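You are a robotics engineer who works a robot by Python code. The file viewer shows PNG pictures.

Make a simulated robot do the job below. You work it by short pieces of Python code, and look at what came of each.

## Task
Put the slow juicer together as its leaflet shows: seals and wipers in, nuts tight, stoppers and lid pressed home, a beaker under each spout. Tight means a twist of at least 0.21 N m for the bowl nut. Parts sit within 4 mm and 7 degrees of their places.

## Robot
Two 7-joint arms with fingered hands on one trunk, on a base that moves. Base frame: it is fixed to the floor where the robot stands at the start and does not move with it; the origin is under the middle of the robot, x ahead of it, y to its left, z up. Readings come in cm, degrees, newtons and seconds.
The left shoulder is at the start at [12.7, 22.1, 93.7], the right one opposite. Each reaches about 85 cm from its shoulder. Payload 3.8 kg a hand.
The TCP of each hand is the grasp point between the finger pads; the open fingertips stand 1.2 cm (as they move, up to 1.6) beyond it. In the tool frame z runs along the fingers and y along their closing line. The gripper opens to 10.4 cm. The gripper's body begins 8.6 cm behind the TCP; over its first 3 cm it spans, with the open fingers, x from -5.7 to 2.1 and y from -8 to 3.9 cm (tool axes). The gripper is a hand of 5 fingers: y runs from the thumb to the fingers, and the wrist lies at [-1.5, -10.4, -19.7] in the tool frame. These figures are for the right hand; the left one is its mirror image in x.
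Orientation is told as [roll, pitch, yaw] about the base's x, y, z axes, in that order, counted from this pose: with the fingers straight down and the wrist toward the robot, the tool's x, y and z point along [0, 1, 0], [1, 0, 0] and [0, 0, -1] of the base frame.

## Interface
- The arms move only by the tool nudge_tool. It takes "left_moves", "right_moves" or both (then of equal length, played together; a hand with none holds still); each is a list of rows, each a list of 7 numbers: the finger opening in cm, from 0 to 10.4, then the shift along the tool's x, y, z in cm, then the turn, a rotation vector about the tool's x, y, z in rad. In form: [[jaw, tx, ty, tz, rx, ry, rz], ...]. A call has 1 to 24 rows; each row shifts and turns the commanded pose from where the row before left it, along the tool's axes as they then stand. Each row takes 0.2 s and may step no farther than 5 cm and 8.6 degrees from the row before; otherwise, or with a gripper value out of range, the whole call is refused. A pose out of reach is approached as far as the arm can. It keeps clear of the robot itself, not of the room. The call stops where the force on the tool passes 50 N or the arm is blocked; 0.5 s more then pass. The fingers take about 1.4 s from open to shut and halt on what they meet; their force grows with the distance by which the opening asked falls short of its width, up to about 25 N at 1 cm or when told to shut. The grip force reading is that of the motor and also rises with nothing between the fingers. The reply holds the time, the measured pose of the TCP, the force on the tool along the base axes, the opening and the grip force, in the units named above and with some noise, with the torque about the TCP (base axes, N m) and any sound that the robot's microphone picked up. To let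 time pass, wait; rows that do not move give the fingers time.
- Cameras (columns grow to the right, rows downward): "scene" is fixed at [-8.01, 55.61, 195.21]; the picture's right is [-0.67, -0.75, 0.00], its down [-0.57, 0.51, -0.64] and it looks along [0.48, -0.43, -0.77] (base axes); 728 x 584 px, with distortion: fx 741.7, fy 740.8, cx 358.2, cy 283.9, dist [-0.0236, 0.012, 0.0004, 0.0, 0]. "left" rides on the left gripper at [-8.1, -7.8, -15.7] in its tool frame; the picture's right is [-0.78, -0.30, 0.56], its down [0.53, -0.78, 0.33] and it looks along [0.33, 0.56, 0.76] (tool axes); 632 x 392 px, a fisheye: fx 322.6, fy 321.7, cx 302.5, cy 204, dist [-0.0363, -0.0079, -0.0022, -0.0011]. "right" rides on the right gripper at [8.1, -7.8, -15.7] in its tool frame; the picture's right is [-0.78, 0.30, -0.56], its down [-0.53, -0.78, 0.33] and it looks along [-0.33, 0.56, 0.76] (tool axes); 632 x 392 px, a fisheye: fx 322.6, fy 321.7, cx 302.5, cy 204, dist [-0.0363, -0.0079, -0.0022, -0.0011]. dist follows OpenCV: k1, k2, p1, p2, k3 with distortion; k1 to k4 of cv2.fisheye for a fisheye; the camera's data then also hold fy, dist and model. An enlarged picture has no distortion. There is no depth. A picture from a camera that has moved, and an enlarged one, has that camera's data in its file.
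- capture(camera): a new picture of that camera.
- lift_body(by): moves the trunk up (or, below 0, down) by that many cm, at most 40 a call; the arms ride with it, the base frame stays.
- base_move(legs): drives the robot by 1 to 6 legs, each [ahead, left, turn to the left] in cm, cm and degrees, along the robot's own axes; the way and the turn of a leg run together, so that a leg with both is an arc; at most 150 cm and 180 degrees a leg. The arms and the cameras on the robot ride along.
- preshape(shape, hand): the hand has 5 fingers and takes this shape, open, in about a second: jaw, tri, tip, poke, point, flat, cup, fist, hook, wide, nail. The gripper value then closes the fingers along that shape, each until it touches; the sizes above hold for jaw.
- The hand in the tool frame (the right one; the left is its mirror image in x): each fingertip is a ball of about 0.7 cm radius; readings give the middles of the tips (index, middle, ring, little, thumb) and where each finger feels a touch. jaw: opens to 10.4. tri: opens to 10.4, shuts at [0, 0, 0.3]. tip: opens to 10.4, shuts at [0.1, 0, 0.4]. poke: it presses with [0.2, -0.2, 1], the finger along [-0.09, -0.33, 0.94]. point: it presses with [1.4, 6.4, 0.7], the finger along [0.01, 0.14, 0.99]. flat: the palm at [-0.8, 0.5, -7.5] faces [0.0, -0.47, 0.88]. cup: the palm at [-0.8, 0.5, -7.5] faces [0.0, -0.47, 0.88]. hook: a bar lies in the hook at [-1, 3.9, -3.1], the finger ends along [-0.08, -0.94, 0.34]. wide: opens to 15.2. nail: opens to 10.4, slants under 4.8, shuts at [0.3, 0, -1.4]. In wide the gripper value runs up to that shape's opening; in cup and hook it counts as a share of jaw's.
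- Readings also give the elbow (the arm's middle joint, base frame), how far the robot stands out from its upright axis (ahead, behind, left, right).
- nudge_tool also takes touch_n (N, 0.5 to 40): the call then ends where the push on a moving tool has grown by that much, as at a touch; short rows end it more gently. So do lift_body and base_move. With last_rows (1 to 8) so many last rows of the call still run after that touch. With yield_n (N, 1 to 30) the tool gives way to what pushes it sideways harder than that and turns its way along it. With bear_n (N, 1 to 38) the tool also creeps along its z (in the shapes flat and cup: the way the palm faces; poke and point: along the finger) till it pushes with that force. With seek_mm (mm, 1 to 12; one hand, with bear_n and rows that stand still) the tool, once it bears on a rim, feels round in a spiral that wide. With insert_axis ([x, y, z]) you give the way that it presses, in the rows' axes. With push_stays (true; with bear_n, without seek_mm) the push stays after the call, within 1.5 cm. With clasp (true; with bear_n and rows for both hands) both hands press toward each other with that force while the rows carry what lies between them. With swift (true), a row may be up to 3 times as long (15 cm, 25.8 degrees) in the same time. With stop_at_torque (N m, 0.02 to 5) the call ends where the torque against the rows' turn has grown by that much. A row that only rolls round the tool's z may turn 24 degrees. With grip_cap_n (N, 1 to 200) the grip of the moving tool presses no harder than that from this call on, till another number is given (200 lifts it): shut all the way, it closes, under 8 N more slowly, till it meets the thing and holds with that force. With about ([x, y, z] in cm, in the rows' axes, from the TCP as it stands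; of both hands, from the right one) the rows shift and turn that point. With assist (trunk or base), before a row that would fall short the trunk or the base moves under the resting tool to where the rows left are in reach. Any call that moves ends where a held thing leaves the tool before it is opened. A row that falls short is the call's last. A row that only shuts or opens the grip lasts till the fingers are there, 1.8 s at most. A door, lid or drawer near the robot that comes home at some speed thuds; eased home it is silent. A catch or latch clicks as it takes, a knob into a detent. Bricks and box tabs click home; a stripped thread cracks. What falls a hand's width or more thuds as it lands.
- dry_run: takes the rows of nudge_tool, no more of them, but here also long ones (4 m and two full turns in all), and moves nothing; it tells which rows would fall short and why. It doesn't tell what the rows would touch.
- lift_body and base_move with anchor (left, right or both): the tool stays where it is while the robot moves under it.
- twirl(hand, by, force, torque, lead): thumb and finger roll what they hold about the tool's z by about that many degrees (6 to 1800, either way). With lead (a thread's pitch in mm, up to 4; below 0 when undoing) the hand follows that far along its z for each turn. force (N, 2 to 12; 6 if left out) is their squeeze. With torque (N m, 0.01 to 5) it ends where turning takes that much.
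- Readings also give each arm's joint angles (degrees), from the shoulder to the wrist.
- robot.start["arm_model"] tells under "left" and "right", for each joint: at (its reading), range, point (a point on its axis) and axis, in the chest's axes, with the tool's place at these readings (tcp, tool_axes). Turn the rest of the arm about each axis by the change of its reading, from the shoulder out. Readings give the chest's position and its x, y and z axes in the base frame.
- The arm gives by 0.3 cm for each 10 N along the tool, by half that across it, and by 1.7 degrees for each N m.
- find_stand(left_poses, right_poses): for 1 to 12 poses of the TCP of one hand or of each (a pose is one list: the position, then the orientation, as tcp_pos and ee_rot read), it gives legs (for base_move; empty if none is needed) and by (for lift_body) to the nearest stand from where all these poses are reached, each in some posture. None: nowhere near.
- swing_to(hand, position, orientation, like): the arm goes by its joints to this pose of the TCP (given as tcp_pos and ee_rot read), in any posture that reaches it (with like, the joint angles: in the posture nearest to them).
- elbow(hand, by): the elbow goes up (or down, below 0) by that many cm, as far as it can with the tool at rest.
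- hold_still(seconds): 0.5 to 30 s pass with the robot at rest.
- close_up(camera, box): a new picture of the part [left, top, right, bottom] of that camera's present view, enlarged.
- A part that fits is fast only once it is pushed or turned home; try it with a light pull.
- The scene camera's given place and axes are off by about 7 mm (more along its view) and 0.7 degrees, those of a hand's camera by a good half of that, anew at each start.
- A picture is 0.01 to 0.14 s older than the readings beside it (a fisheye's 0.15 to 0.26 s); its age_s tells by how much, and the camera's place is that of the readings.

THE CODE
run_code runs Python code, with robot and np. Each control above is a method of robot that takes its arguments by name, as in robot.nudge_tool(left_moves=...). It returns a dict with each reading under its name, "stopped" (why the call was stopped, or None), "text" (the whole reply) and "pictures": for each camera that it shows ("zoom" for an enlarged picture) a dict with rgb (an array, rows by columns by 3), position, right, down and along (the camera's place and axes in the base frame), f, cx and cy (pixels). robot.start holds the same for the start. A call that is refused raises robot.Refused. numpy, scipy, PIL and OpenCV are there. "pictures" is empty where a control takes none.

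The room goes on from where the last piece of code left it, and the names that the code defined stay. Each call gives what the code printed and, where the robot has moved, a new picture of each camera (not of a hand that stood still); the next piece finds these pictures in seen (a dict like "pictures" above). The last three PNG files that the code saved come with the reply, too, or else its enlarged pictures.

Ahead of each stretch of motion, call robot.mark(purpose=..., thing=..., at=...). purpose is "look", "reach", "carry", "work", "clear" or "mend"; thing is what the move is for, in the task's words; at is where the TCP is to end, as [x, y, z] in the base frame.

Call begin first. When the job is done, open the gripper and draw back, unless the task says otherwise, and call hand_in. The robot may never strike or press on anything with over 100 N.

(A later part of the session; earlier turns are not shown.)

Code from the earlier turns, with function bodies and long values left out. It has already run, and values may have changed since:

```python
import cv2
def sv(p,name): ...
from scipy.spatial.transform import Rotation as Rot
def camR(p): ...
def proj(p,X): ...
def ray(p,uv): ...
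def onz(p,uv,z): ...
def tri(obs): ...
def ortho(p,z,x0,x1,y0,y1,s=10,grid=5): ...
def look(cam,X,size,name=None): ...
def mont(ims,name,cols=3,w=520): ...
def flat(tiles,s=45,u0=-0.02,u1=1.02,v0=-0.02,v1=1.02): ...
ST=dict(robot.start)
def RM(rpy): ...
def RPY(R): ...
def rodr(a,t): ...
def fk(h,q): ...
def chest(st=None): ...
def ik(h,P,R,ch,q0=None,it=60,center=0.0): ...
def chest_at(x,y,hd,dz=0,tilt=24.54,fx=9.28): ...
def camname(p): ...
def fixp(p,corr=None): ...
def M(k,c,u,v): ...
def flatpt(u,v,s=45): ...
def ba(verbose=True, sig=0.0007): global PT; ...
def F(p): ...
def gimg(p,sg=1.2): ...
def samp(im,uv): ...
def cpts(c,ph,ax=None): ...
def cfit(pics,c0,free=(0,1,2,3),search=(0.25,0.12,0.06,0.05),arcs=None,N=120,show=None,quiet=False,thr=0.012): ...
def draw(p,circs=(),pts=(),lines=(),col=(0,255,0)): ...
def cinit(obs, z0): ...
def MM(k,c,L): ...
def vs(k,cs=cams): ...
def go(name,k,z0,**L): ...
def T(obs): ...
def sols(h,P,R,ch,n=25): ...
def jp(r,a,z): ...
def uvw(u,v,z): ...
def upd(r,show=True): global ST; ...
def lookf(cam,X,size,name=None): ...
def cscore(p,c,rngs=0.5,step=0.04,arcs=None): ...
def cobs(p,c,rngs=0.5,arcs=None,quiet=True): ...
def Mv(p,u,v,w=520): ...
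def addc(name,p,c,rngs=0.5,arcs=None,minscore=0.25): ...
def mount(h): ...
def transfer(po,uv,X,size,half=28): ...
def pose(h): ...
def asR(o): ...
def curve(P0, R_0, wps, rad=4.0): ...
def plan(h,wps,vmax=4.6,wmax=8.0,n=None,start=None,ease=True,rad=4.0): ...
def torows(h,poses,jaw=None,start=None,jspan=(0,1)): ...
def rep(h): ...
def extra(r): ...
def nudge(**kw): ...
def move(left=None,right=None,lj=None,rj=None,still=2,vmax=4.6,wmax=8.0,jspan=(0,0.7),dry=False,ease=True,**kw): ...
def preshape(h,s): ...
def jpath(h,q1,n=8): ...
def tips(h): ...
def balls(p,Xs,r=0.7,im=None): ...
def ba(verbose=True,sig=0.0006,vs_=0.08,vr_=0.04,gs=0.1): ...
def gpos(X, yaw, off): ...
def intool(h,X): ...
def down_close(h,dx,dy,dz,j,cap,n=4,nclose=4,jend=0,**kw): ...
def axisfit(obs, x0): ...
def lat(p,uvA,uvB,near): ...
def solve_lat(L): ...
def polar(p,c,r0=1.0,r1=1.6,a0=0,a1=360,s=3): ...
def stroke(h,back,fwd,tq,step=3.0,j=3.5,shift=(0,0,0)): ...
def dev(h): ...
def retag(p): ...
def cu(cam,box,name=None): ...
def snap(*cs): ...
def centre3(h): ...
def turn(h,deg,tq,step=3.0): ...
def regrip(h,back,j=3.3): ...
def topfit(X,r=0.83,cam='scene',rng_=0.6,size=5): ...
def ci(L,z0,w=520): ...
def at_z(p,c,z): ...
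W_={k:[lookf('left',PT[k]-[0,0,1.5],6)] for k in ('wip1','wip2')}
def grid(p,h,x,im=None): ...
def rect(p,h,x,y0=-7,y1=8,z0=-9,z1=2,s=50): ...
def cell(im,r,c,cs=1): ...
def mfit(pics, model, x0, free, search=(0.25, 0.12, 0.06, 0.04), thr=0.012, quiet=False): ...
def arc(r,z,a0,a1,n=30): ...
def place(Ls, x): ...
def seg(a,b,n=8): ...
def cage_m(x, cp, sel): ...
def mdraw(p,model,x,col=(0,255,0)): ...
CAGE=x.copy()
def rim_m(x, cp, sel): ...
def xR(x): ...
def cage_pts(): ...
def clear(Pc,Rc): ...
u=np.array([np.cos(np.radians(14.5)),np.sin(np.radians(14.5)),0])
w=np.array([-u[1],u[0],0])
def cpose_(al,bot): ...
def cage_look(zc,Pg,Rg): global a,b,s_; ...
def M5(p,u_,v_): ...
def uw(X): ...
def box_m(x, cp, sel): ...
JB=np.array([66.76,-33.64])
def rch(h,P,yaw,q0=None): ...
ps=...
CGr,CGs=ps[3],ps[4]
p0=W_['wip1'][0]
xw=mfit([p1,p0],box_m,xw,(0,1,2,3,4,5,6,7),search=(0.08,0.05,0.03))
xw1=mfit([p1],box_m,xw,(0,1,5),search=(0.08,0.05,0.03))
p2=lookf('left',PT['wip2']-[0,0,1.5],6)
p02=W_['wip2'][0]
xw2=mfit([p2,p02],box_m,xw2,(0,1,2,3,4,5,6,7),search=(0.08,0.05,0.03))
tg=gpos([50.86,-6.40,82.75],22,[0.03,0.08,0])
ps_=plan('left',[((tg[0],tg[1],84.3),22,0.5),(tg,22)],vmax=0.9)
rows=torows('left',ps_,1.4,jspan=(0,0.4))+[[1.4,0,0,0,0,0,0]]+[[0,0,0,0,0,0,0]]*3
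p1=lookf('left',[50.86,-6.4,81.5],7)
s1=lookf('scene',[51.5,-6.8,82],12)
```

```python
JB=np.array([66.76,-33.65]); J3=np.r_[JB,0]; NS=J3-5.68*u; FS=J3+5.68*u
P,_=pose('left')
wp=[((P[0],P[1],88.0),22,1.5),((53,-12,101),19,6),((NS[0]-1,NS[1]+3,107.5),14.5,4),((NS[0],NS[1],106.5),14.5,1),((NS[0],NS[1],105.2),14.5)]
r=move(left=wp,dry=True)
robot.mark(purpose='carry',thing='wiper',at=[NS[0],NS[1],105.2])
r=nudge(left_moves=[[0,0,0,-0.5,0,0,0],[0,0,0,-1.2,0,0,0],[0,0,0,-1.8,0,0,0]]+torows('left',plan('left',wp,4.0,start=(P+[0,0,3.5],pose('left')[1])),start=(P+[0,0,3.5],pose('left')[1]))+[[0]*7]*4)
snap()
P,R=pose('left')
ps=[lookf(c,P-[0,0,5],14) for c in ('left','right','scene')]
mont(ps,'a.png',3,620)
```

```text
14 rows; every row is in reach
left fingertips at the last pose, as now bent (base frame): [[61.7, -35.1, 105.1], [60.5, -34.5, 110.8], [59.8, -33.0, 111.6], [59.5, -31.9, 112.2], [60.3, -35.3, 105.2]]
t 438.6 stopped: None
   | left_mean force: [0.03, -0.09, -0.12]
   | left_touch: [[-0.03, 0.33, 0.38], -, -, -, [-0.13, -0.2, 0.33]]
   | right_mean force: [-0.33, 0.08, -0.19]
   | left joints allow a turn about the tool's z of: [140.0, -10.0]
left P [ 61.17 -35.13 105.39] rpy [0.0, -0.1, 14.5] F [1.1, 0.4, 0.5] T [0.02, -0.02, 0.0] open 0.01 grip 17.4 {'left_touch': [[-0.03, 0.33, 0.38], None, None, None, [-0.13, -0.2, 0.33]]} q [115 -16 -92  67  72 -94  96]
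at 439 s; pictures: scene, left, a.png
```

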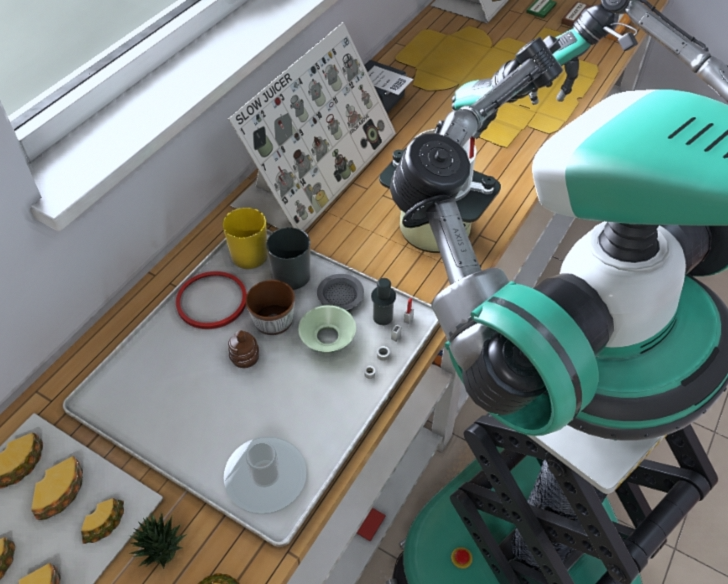

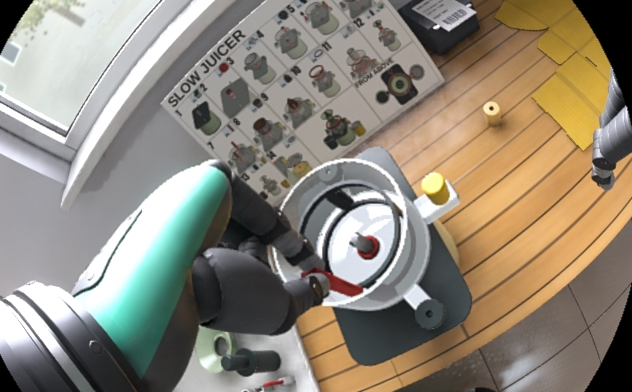

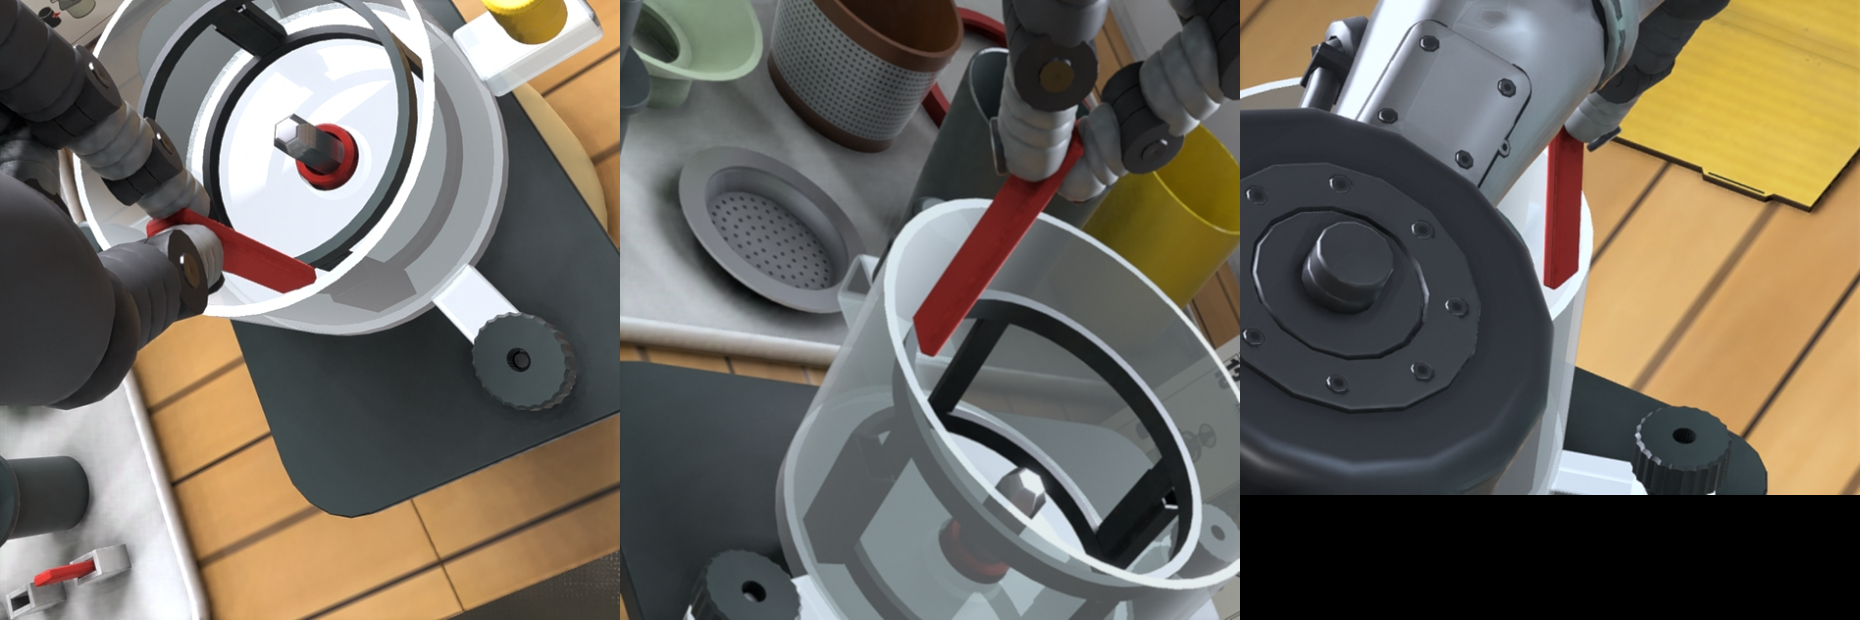

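```python
def wip_m(x,cp,sel):
    # x: bottom centre X,Y,Z,rx,ry,ang,t,w,len_visible
    t,wd,ln=x[6]/2,x[7]/2,x[8]
    if sel is None:
        c=xR(x).T@(cp-x[:3]); sel=(np.sign(c[0]),np.sign(c[1]))
    sx,sy=sel; e=0.012
    L=[seg([sx*(t-e),-sy*(wd-e),0.2],[sx*(t-e),-sy*(wd-e),ln],18),seg([-sx*(t-e),sy*(wd-e),0.2],[-sx*(t-e),sy*(wd-e),ln],18),
       seg([sx*(t-e),-wd+.15,0],[sx*(t-e),wd-.15,0],10),seg([-t+.08,sy*(wd-e),0],[t-.08,sy*(wd-e),0],5)]
    return place(L,x),sel
def redify(p):
    q=dict(p); im=p['rgb'].astype(np.float32); m=(im[...,0]-np.maximum(im[...,1],im[...,2]))/(im[...,0]+12)
    g=np.clip(m*420,0,220).astype(np.uint8); q['rgb']=np.dstack([g,g,g]); return q
def sil_init(p,model,x,rng=0.6,st=0.06,free=(0,1)):
    q=F(p); G=gimg(p); gx=cv2.GaussianBlur(np.linalg.norm(np.dstack(np.gradient(G,axis=(0,1))),axis=2).astype(np.float32),(0,0),2.5); best=(-1,None)
    for dx in np.arange(-rng,rng+1e-6,st):
        for dy in np.arange(-rng,rng+1e-6,st):
            xx=np.array(x,float); xx[free[0]]+=dx; xx[free[1]]+=dy; uv=proj(q,np.concatenate(model(xx,q['position'],None)[0])).astype(np.float32)
            s=cv2.remap(gx,uv[:,0][None].copy(),uv[:,1][None].copy(),1).mean()
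            if s>best[0]: best=(s,xx)
    return best[1]
ps=[lookf(c,P-[0,0,4],8) for c in ('left','right','scene')]; rs=[redify(p) for p in ps]
x0=np.r_[P-[0,0,6.06],0,0,14.5,0.4,1.17,4.3]
xs_=[mfit([q],wip_m,sil_init(q,wip_m,x0),(0,1),search=(0.12,0.06)) for q in rs]
xw=mfit(rs,wip_m,np.mean(xs_,0),(0,1,2,3,4,5),search=(0.3,0.15,0.08,0.05))
print('in tool',intool('left',xw[:3]))
xl=mfit(rs[:1],wip_m,xw,(0,1,3,4,5),search=(0.1,0.05)); 
mont([mdraw(p,wip_m,xw) for p in ps],'a.png',3,620)
```

```text
fit [ 60.78 -35.39  99.33   0.     0.    14.5    0.4    1.17   4.3 ] inl 0.52 29
  fit [ 60.88 -35.41  99.33   0.     0.    14.5    0.4    1.17   4.3 ] inl 0.52 25
  fit [ 60.8  -35.46  99.33   0.     0.    14.5    0.4    1.17   4.3 ] inl 0.65 23
  fit [ 60.69 -35.3   99.53  -1.23   4.91   5.41   0.4    1.17   4.3 ] inl 0.88 109
in tool [-0.05 -0.52  5.86]
  fit [ 60.69 -35.29  99.53  -2.44   5.82   5.43   0.4    1.17   4.3 ] inl 0.86 51
at 439 s; pictures: a.png
```

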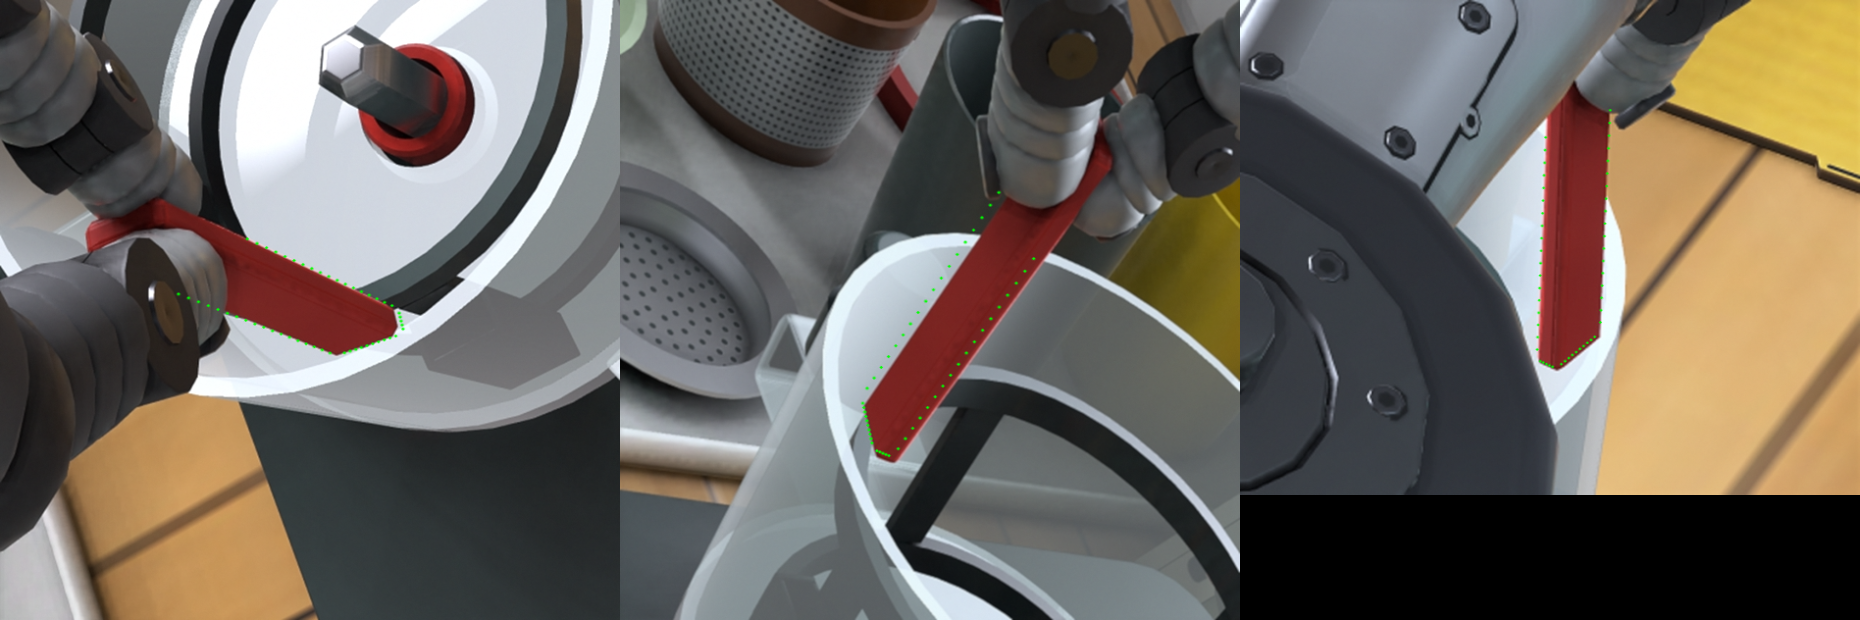

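```python
def multi(pics,model,xs,free,search=(0.12,0.06,0.04)):
    # shared params 'free' with per-camera x,y ; xs list of per-camera params
    n=len(pics); k=len(xs[0]); cps=[F(p)['position'] for p in pics]
    X=np.r_[xs[0],np.ravel([x_[:2] for x_ in xs])]
    def m2(x,cp,sel):
        i=int(np.argmin([np.linalg.norm(cp-c) for c in cps])); y=x[:k].copy(); y[:2]=x[k+2*i:k+2*i+2]; return model(y,cp,sel)
    X=mfit(pics,m2,X,list(free)+list(range(k,k+2*n)),search=search)
    out=[]
    for i in range(n):
        y=X[:k].copy(); y[:2]=X[k+2*i:k+2*i+2]; out.append(y)
    return out
xi=xw.copy(); xi[2]=99.4; xi[5]=12
xs_=[sil_init(q,wip_m,xi,0.4,0.04) for q in rs]
xs_=multi(rs,wip_m,xs_,(3,4,5,6,7),search=(0.2,0.12,0.06,0.04))
top=xs_[0][:3]+xR(xs_[0])@[0,0,5.65]; print('pinch pt in tool',intool('left',top),'bottom',intool('left',xs_[0][:3]))
mont([mdraw(p,wip_m,x_) for p,x_ in zip(ps,xs_)],'a.png',3,620)
cl=lookf('left',[JB[0],JB[1],95],17); cr=lookf('right',[JB[0],JB[1],95],18)
CC=[]
for p in (cl,cr):
    xr=mfit([p],rim_m,[JB[0],JB[1],98.55,0,0,0,6.6,6.29],(0,1,2),search=(0.25,0.12,0.06,0.04))
    x0=CAGE.copy(); x0[:6]=[xr[0],xr[1],xr[2]-1.85,0,0,14.5]
    CC.append(mfit([p],cage_m,x0,(0,1,5),search=(0.2,0.12,0.06,0.04)))
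sv(mdraw(cl,cage_m,CC[0]),'b.png')
```

```text
fit [ 60.73 -35.18  99.4   -1.11   5.14   6.17   0.44   1.11   4.3   60.73 -35.2   60.81 -35.31  60.73 -35.37] inl 0.97 153
pinch pt in tool [0.02 0.08 0.36] bottom [ 0.04 -0.45  5.99]
  fit [ 66.83 -33.49  98.54   0.     0.     0.     6.6    6.29] inl 0.88 159
  fit [ 66.87 -33.53  96.69   0.     0.    14.61   5.22   4.88   0.78   5.76   6.1    1.63   3.95] inl 0.92 230
  fit [ 66.85 -33.68  98.58   0.     0.     0.     6.6    6.29] inl 0.96 169
  fit [ 66.86 -33.75  96.73   0.     0.    14.77   5.22   4.88   0.78   5.76   6.1    1.63   3.95] inl 0.84 207
at 439 s; pictures: a.png, b.png
```

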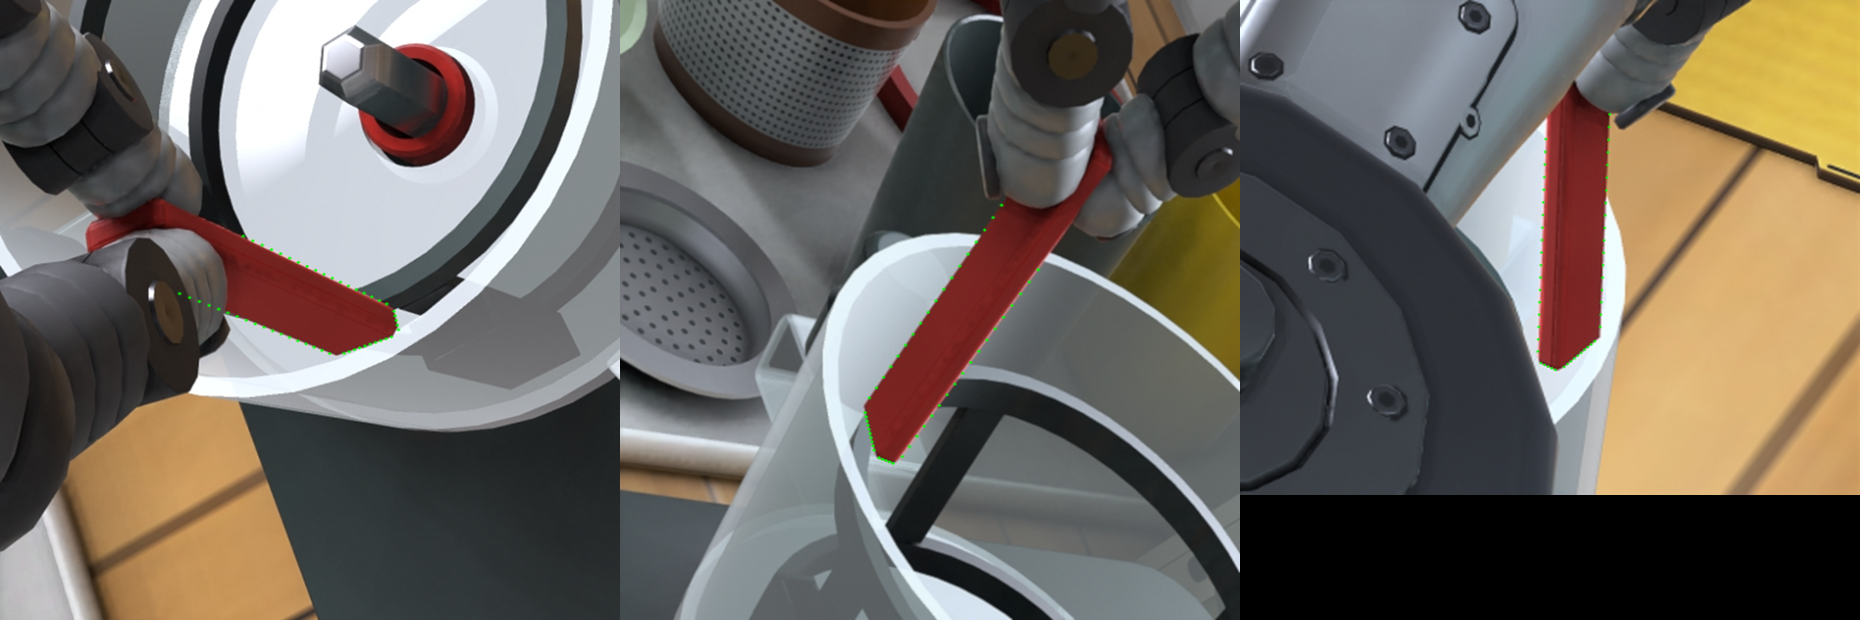

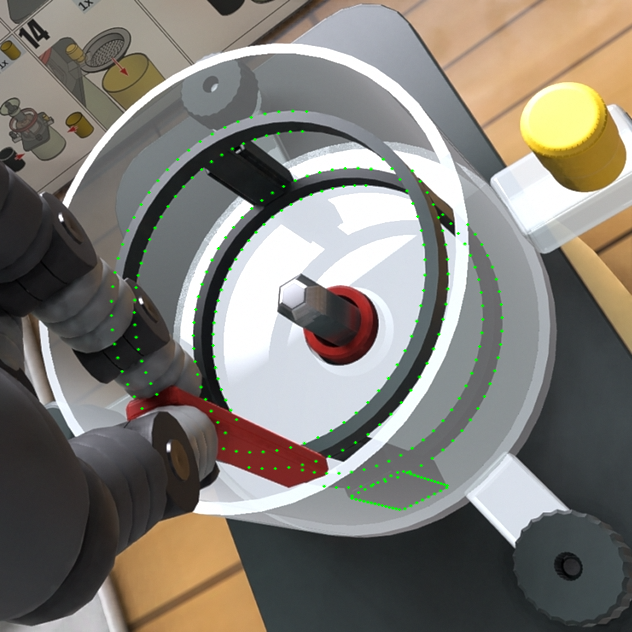

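```python
def rel_of(h,xo):
    Ph,Rh=pose(h); Ro=xR(xo); return Ro.T@(Ph-xo[:3]),Ro.T@Rh
def hand_for(rel,Po,Ro): return np.array(Po,float)+Ro@rel[0],Ro@rel[1]
def Rz(a): return Rot.from_euler('z',a,degrees=True).as_matrix()
def slerpR(R0,R1,t): return Rot.from_rotvec(Rot.from_matrix(R1@R0.T).as_rotvec()*t).as_matrix()@R0
REL=rel_of('left',xs_[0]); xc=CC[0]
mouth=xc[:3]+Rz(xc[5])@[-5.68,0,-1.81]; print(mouth)
B0=xs_[0][:3]; R0=xR(xs_[0]); R1=Rz(xc[5])
poses=[]
for t,z in [(0.25,99.4),(0.6,99.35),(0.9,99.2),(1,98.9),(1,98.3),(1,97.6),(1,96.9),(1,96.2),(1,95.7),(1,95.4),(1,95.25)]:
    B=B0+(mouth-B0)*t; B[2]=z; poses.append(hand_for(REL,B,slerpR(R0,R1,t)))
Pe,Re=hand_for(REL,mouth-[0,0,1.3],R1); print(poses[-1][0],RPY(poses[-1][1]),Pe)
r=robot.dry_run(left_moves=torows('left',poses+[(Pe,Re)])); print(r['text'])
print(ik('left',*poses[-1],chest(),np.array(ST['left_joint angles']),center=1))
```

```text
[ 61.37 -34.96  94.88]
[ 61.28 -35.02 101.26] [175.79   5.91 118.65] [ 61.28 -35.02  99.58]
left hand would fall short: row 1, 2, 3, 4, 5, 6, 7, 8, 9, 10, 11, 12 (row 1: joint 2 at its end (1 is at the shoulder); short by 0.1 cm and 165.0 degrees; no clear posture reaches the last pose from here; it does with the base 0.0 cm ahead and -20.0 to the left and the trunk moved by -15.0; with assist the robot looks for a place from which the rows are in reach)
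left fingertips at the last pose, as now bent (base frame): [[60.7, -34.0, 111.5], [62.1, -35.7, 105.5], [63.8, -35.6, 104.8], [65.0, -35.6, 104.5], [61.2, -35.2, 111.7]]
(array([114.44, -21.05, -99.84,  65.52,  70.86, -95.41, 107.62]), np.float64(0.006340286499722161), np.float64(1.948548304116759), array([ 43.16,  -6.16, 123.1 ]))
at 439 s; pictures: scene
```

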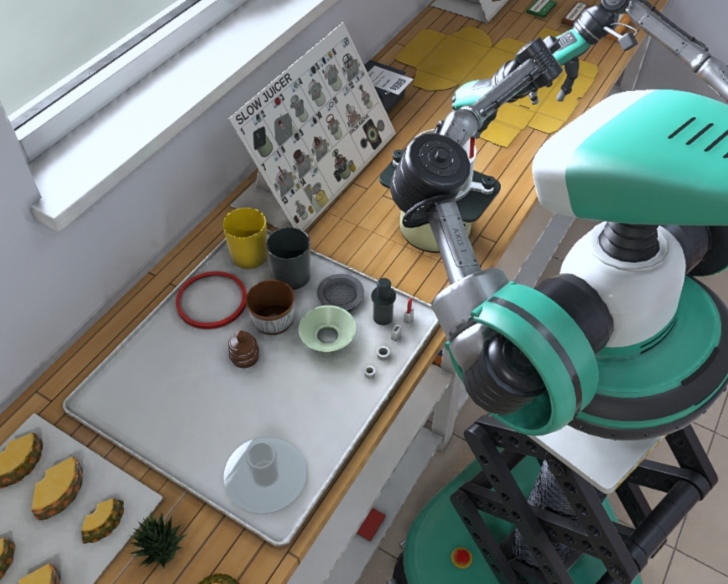

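```python
Rw0=R0.copy(); R0=np.array([[0,1,0],[1,0,0],[0,0,-1.]])
import types,dis
used={}
def gl(code):
    s={i.argval for i in dis.get_instructions(code) if i.opname in('LOAD_GLOBAL','STORE_GLOBAL')}
    for c_ in code.co_consts:
        if isinstance(c_,types.CodeType): s|=gl(c_)
    return s
for k_,f_ in list(globals().items()):
    if isinstance(f_,types.FunctionType) and f_.__code__.co_filename.startswith('code'):
        for g_ in gl(f_.__code__):
            if g_ in globals() and not callable(globals()[g_]) and not isinstance(globals()[g_],types.ModuleType): used.setdefault(g_,[]).append(k_)
print(used)
```

```text
{'CUR': ['look', 'upd', 'snap', 'lookf', 'mount', 'dev'], 'BL': ['flat', 'flatpt'], 'BR': ['flat', 'flatpt'], 'TR': ['flat', 'flatpt'], 'R0': ['RM', 'RPY'], 'ARM': ['fk', 'ik', 'sols'], 'ST': ['chest', 'upd', 'mount', 'pose', 'rep', 'nudge', 'jpath', 'tips', 'cpose', 'down_close', 'stroke', 'dev', 'centre3', 'turn', 'regrip', 'rch'], 'CORR': ['fixp', 'ba'], 'robot': ['_cu', 'snap', 'nudge', 'move', 'preshape'], 'V0': ['M', 'MM', 'vs'], 'OBS': ['ba', 'addc'], 'GCP': ['ba'], 'cams': ['ba', 'upd', 'snap'], 'PT': ['ba'], 'SIG': ['ba'], 'C': ['go'], 'rng': ['sols'], 'J': ['jp'], 'JAW': ['torows', 'nudge', 'preshape'], 'KNOWN': ['extra'], 'RMNT': ['dev'], 'MOUNT': ['retag'], 'JB': ['clear', 'cage_look', 'uw'], 'CP': ['clear'], 'w': ['cpose_', 'cage_look', 'uw'], 's_': ['cage_look'], 'u': ['cage_look', 'uw'], 'b': ['cage_look'], 'a': ['cage_look'], 'CAGE': ['cage_look'], 'ch': ['rch']}
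at 439 s; pictures: none, as the robot has not moved
```

```python
REL=rel_of('left',xs_[0]); Rw1=Rz(xc[5])
poses=[]
for t,z in [(0.25,99.4),(0.6,99.35),(0.9,99.2),(1,98.9),(1,98.3),(1,97.6),(1,96.9),(1,96.2),(1,95.7),(1,95.4),(1,95.25)]:
    B=B0+(mouth-B0)*t; B[2]=z; poses.append(hand_for(REL,B,slerpR(Rw0,Rw1,t)))
Pe,Re=hand_for(REL,mouth-[0,0,1.3],Rw1); print(poses[-1][0],RPY(poses[-1][1]),Pe)
rows=torows('left',poses); print(np.round(rows[:4],3))
r=robot.dry_run(left_moves=torows('left',poses+[(Pe,Re)])); print(r['text'])
```

```text
[ 61.28 -35.02 101.26] [-0.21 -5.35 22.96] [ 61.28 -35.02  99.58]
[[ 0.    0.03  0.03 -0.01 -0.02  0.   -0.04]
 [ 0.    0.03  0.04  0.04 -0.03  0.   -0.05]
 [ 0.    0.01  0.03  0.15 -0.03  0.   -0.04]
 [ 0.    0.   -0.01  0.3  -0.01  0.   -0.01]]
every row is in reach
left fingertips at the last pose, as now bent (base frame): [[61.9, -35.0, 99.3], [60.1, -34.7, 105.5], [59.3, -33.2, 106.2], [58.6, -32.2, 106.5], [60.6, -35.4, 99.3]]
at 439 s; pictures: scene
```

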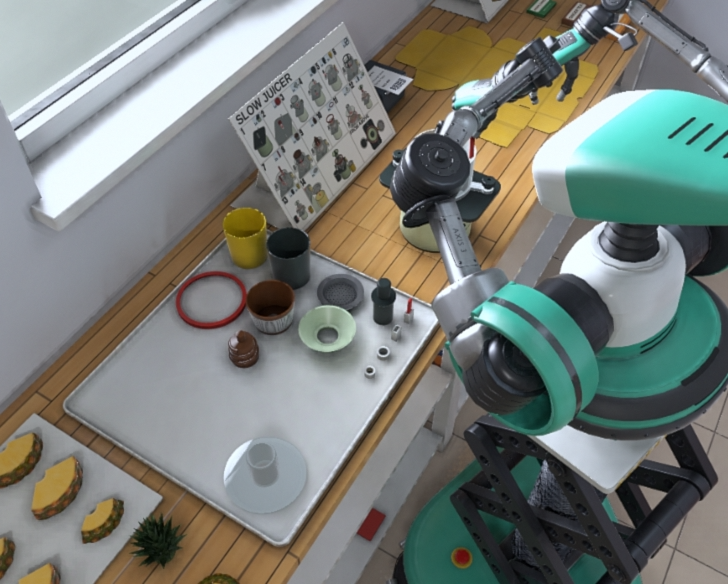

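```python
poses=poses[:-2]+[hand_for(REL,[mouth[0],mouth[1],95.5],Rw1)]
robot.mark(purpose='carry',thing='wiper',at=list(map(float,poses[-1][0])))
r=nudge(left_moves=torows('left',poses)+[[0]*7]*4,touch_n=2.5)
snap()
def enh(p,lo=1,hi=99):
    im=p['rgb'].astype(np.float32) if isinstance(p,dict) else p.astype(np.float32); l,h_=np.percentile(im,[lo,hi]); return np.clip((im-l)/(h_-l)*255,0,255).astype(np.uint8)
ps=[lookf(c_,mouth+[0,0,0.5],5) for c_ in ('left','right','scene')]
mont([enh(p) for p in ps],'a.png',3,620)
```

```text
t 441.8 stopped: None
   | left_mean force: [0.12, 0.3, -0.01]
   | left_touch: [[-0.21, 0.32, 0.4], -, -, -, [-0.19, -0.2, 0.34]]
   | right_mean force: [0.27, 0.27, 0.14]
   | left joints allow a turn about the tool's z of: [150.0, 0.0]
left P [ 61.29 -35.06 101.53] rpy [0.1, -5.5, 23.0] F [-0.3, -0.1, 0.3] T [0.02, 0.03, -0.01] open 0.01 grip 18.0 {'left_touch': [[-0.21, 0.32, 0.4], None, None, None, [-0.19, -0.2, 0.34]]} q [111 -21 -95  65  65 -99 106]
at 442 s; pictures: scene, left, a.png
```

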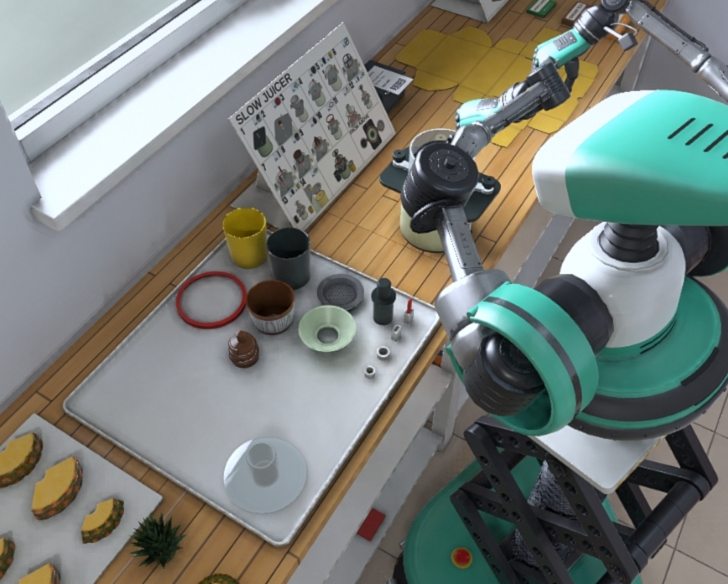

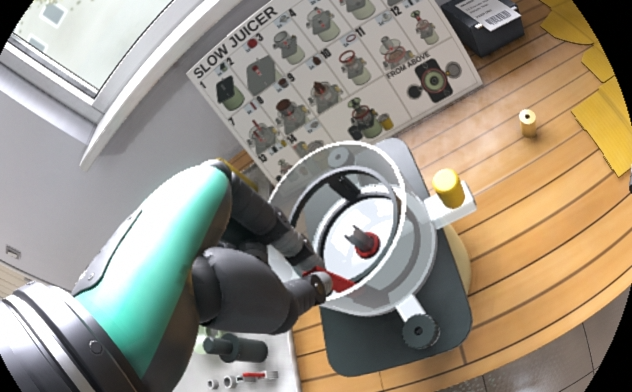

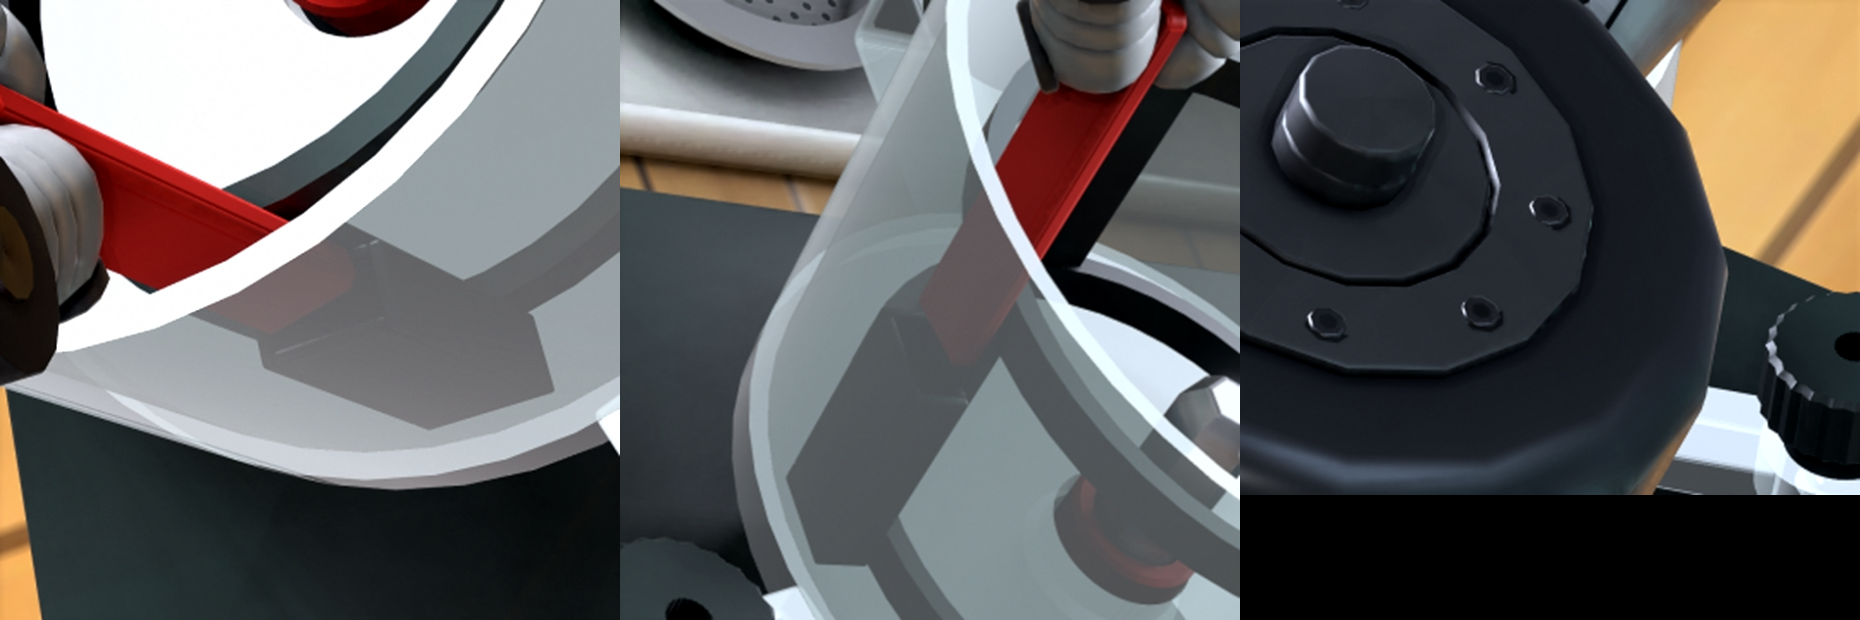

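```python
def redify2(p):
    q=dict(p); im=p['rgb'].astype(np.float32); m=cv2.GaussianBlur(im[...,0]-0.5*(im[...,1]+im[...,2]),(0,0),1.0)
    g=np.clip((m-2)*9,0,200).astype(np.uint8); q['rgb']=np.dstack([g,g,g]); return q
def slot_m(x,cp,sel):
    # x: mouth centre X,Y,Z,rx,ry,ang,t(outer),w(outer),len ; silhouette of the slot box
    t,wd,ln=x[6]/2,x[7]/2,x[8]
    if sel is None:
        c=xR(x).T@(cp-x[:3]); sel=(np.sign(c[0]),np.sign(c[1]))
    sx,sy=sel
    L=[seg([sx*t,-sy*wd,-0.15],[sx*t,-sy*wd,-ln+.1],18),seg([-sx*t,sy*wd,-0.3],[-sx*t,sy*wd,-ln+1.0],14),
       seg([sx*t,-wd+.15,-ln],[sx*t,wd-.15,-ln],10),seg([-t+.08,sy*wd,-ln],[t-.08,sy*wd,-ln],6),seg([sx*(t-.1),-sy*wd,0],[sx*(t-.4),-sy*wd,0],4)]
    return place(L,x),sel
def rectp(x,t,wd,z=None):
    c=np.array(x[:3],float).copy(); 
    if z is not None: c[2]=z
    return [c+Rz(x[5])@[i*t/2,j*wd/2,0] for i,j in ((1,1),(1,-1),(-1,-1),(-1,1),(1,1))]
Ph,Rh=pose('left'); Rw=Rh@REL[1].T; Bw=Ph-Rw@REL[0]; print('pred bottom',Bw)
def xof(P_,R_):
    zv=R_[:,2]; ax=np.cross([0,0,1],zv); rv=ax/max(np.linalg.norm(ax),1e-9)*np.arccos(np.clip(zv[2],-1,1)); Rr=Rot.from_rotvec(rv).as_matrix().T@R_
    return np.r_[P_,np.degrees(rv[:2]),np.degrees(np.arctan2(Rr[1,0],Rr[0,0]))]
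ims=[]
for p in ps[:2]:
    q=redify2(p); xw=mfit([q],wip_m,np.r_[xof(Bw,Rw),0.44,1.11,3.8],(0,1),search=(0.25,0.12,0.06,0.04))
    sl=mfit([p],slot_m,np.r_[mouth,0,0,14.6,0.84,1.56,3.95],(0,1),search=(0.25,0.12,0.06,0.04),thr=0.006)
    d=xw[:3]-sl[:3]; print(p['cam'],'wiper-slot u %.2f w %.2f z %.2f'%(d@u,d@w,d[2]))
    e=dict(p); im_=p['rgb'].astype(np.float32); e['rgb']=np.clip((im_-np.percentile(im_[250:380,250:420],3))*5+20,0,255).astype(np.uint8)
    ims.append(e['rgb'].copy()); e['rgb']=mdraw(e,slot_m,sl); e['rgb']=mdraw(e,wip_m,xw,(255,255,0)); ims.append(draw(e,lines=[rectp(sl,0.84,1.56),rectp(xw,0.42,1.13,sl[2])]))
mont(ims,'a.png',2,700)
```

```text
pred bottom [ 61.39 -34.97  95.53]
  fit [ 61.35 -35.16  95.53   0.34  -0.01  14.69   0.44   1.11   3.8 ] inl 0.72 29
  fit [ 61.38 -34.99  94.88   0.     0.    14.6    0.84   1.56   3.95] inl 1.00 48
left wiper-slot u -0.07 w -0.15 z 0.65
  fit [ 61.44 -35.19  95.53   0.34  -0.01  14.69   0.44   1.11   3.8 ] inl 0.72 36
  fit [ 61.39 -35.16  94.88   0.     0.    14.6    0.84   1.56   3.95] inl 1.00 52
right wiper-slot u 0.04 w -0.05 z 0.65
at 442 s; pictures: a.png
```

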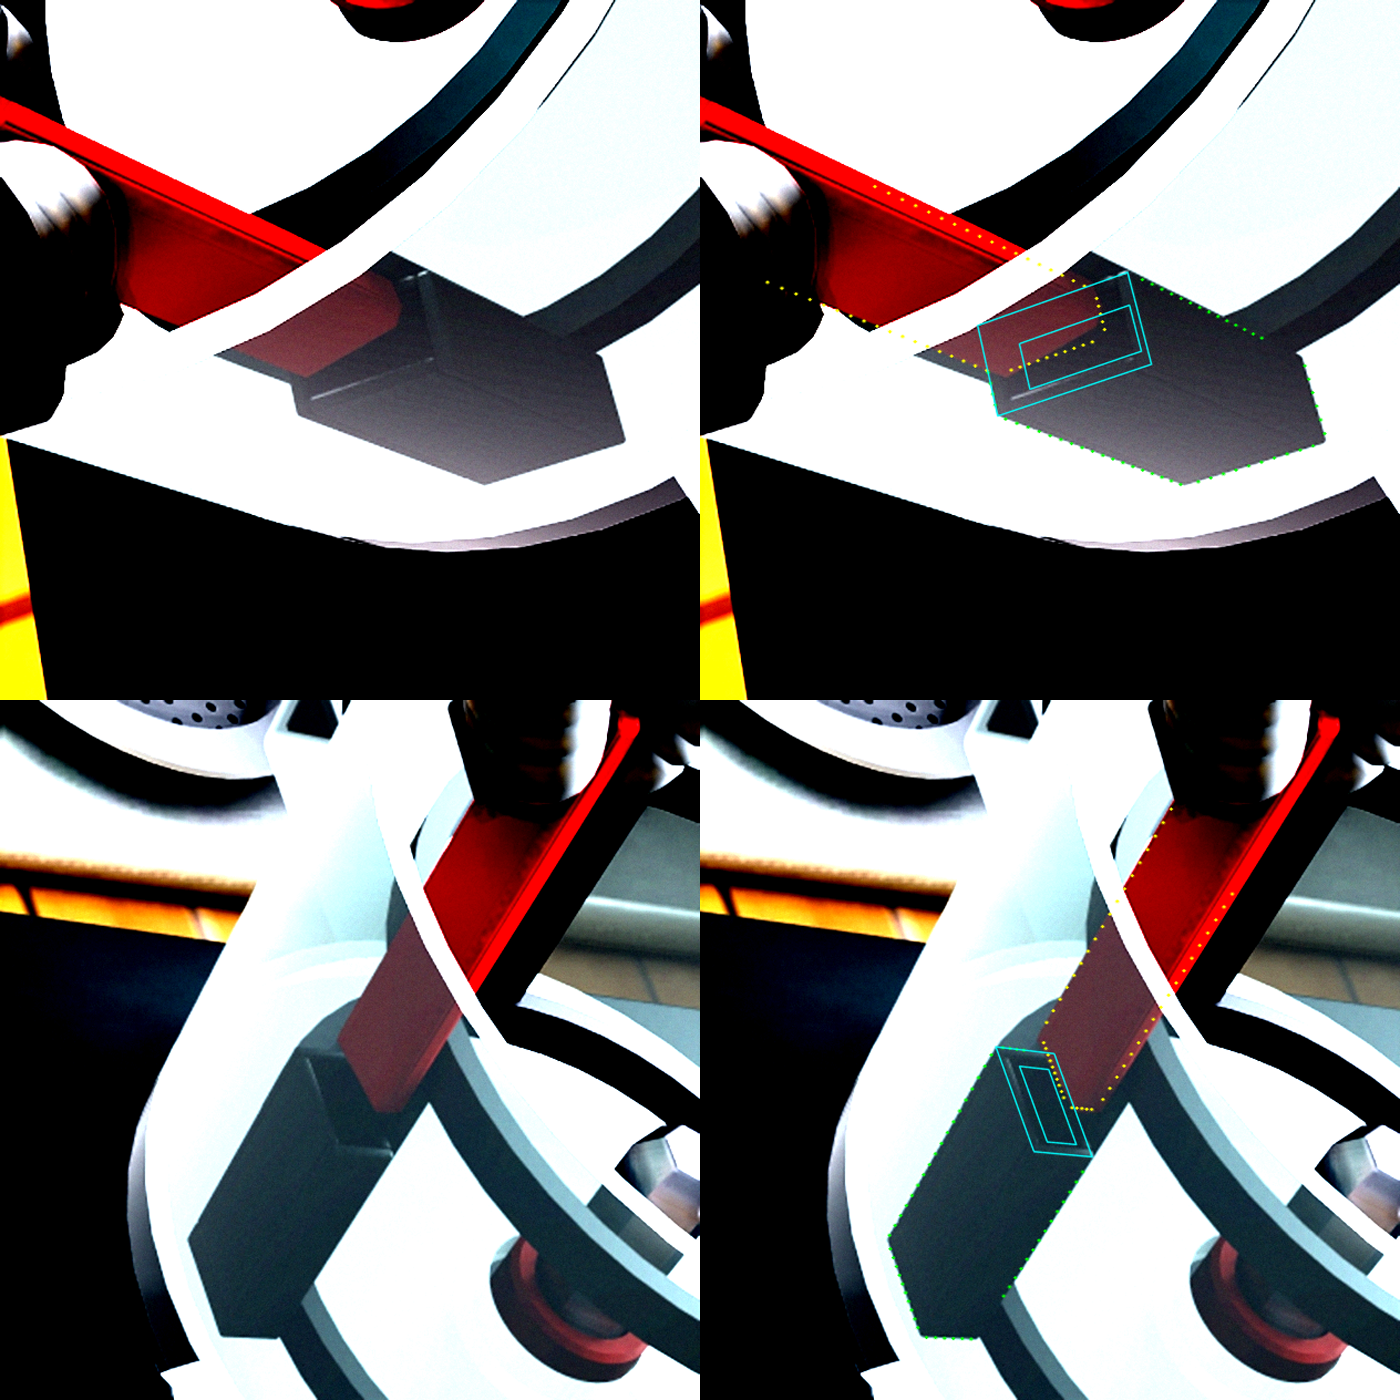

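```python
def redmask(p,th=9):
    q=dict(p); im=cv2.GaussianBlur(p['rgb'].astype(np.float32),(0,0),1.2); m=im[...,0]-0.5*(im[...,1]+im[...,2])
    ok=(np.abs(im[...,1]-im[...,2])<0.6*m+8)
    g=cv2.GaussianBlur((((m>th)&ok)*200).astype(np.uint8),(0,0),1.0); q['rgb']=np.dstack([g,g,g]); return q
pw=[lookf(c_,mouth+[0,0,2.2],6.5) for c_ in ('left','right')]
qs=[redmask(p) for p in pw]
x0=np.r_[xof(Bw,Rw),0.44,1.11,4.2]
xs2=[sil_init(q,wip_m,x0,0.3,0.03) for q in qs]
xs2=multi(qs,wip_m,xs2,(3,4,5),search=(0.2,0.12,0.06,0.04))
print(intool('left',xs2[0][:3]),intool('left',xs2[0][:3]+xR(xs2[0])@[0,0,5.65]),ST['left_fingertips'])
mont([mdraw(p,wip_m,x_) for p,x_ in zip(pw+qs,xs2+xs2)],'a.png',2,700)
```

```text
fit [ 61.69 -34.67  95.53  13.73  -6.63  28.24   0.44   1.11   4.2   61.7  -34.52  61.51 -35.09] inl 0.91 55
[0.33 0.01 6.03] [-0.64 -0.58  0.5 ] [[-0.18, 0.59, 0.35], [0.84, -0.25, -5.92], [2.6, -0.5, -6.59], [3.71, -0.72, -7.0], [-0.22, -0.66, 0.27]]
at 442 s; pictures: a.png
```

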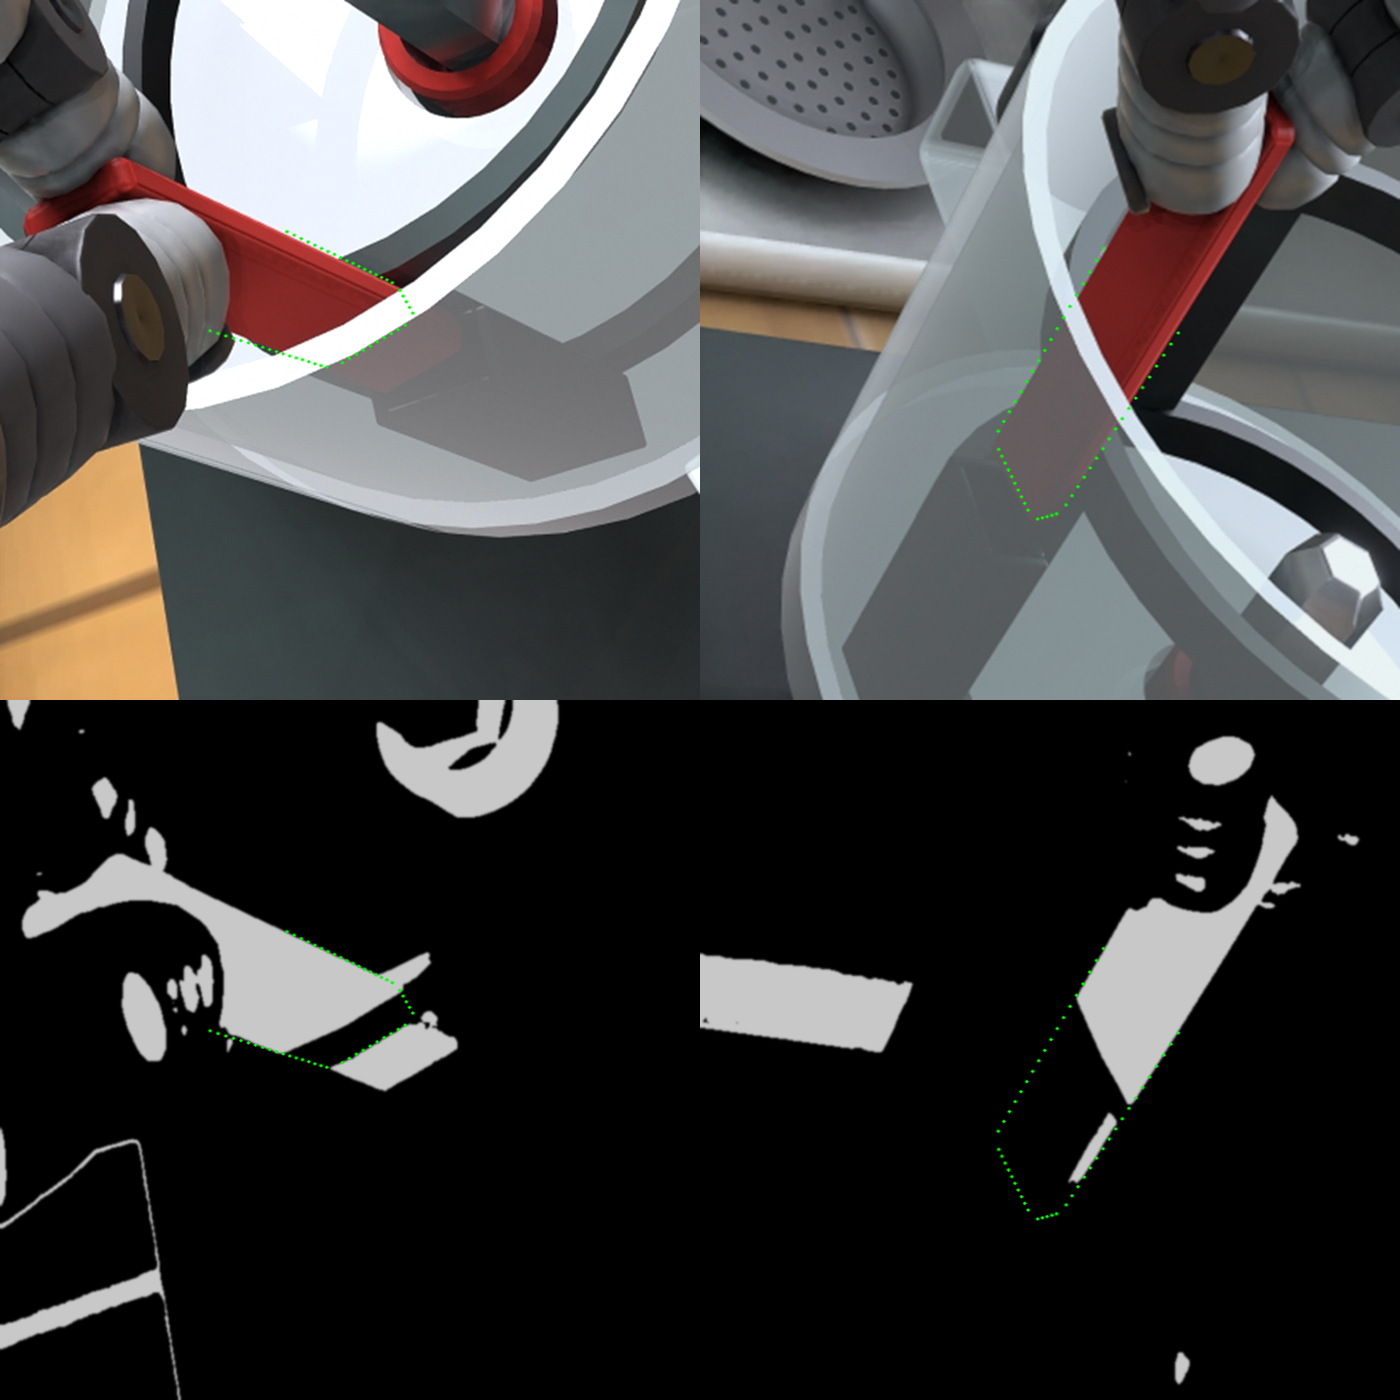

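```python
def redch(p):
    q=dict(p); im=cv2.GaussianBlur(p['rgb'].astype(np.float32),(0,0),1.0); m=im[...,0]-0.5*(im[...,1]+im[...,2])
    g=np.clip(128+60*np.arcsinh(m/10.),0,255).astype(np.uint8); q['rgb']=np.dstack([g,g,g]); return q
qs=[redch(p) for p in pw]
def M7(p,u_,v_): return Mv(p,u_,v_,700)
A1=onz(F(pw[0]),M7(pw[0],385,391)[1],95.53); A2=onz(F(pw[0]),M7(pw[0],460,347)[1],95.53); print(A1,A2,np.degrees(np.arctan2(*(A1-A2)[1::-1]))-90,np.linalg.norm(A1-A2))
B1=onz(F(pw[1]),M7(pw[1],995,440)[1],95.53); B2=onz(F(pw[1]),M7(pw[1],1035,517)[1],95.53); print(B1,B2,np.degrees(np.arctan2(*(B1-B2)[1::-1]))-90,np.linalg.norm(B1-B2))
n_=Rz(26)@[0.2,0,0]
xs2=[np.r_[(A1+A2)/2+n_,0,0,26,0.42,1.11,4.2],np.r_[(B1+B2)/2+n_,0,0,26,0.42,1.11,4.2]]
xs2=multi(qs,wip_m,xs2,(3,4,5),search=(0.1,0.06,0.04))
print(intool('left',xs2[0][:3]),intool('left',xs2[0][:3]+xR(xs2[0])@[0,0,5.65]))
mont([mdraw(p,wip_m,x_) for p,x_ in zip(pw+qs,xs2+xs2)],'a.png',2,700)
```

```text
[ 61.   -34.78  95.53] [ 61.41 -35.67  95.53] 25.32840828850165 0.9809732125674528
[ 61.11 -34.69  95.53] [ 61.56 -35.73  95.53] 23.40824867975843 1.1324077822416763
  fit [ 61.38 -35.14  95.53   3.87  -1.76  26.66   0.42   1.11   4.2   61.38 -35.18  61.44 -35.25] inl 0.99 92
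[-0.16 -0.54  5.98] [-0.43 -0.3   0.34]
at 442 s; pictures: a.png
```

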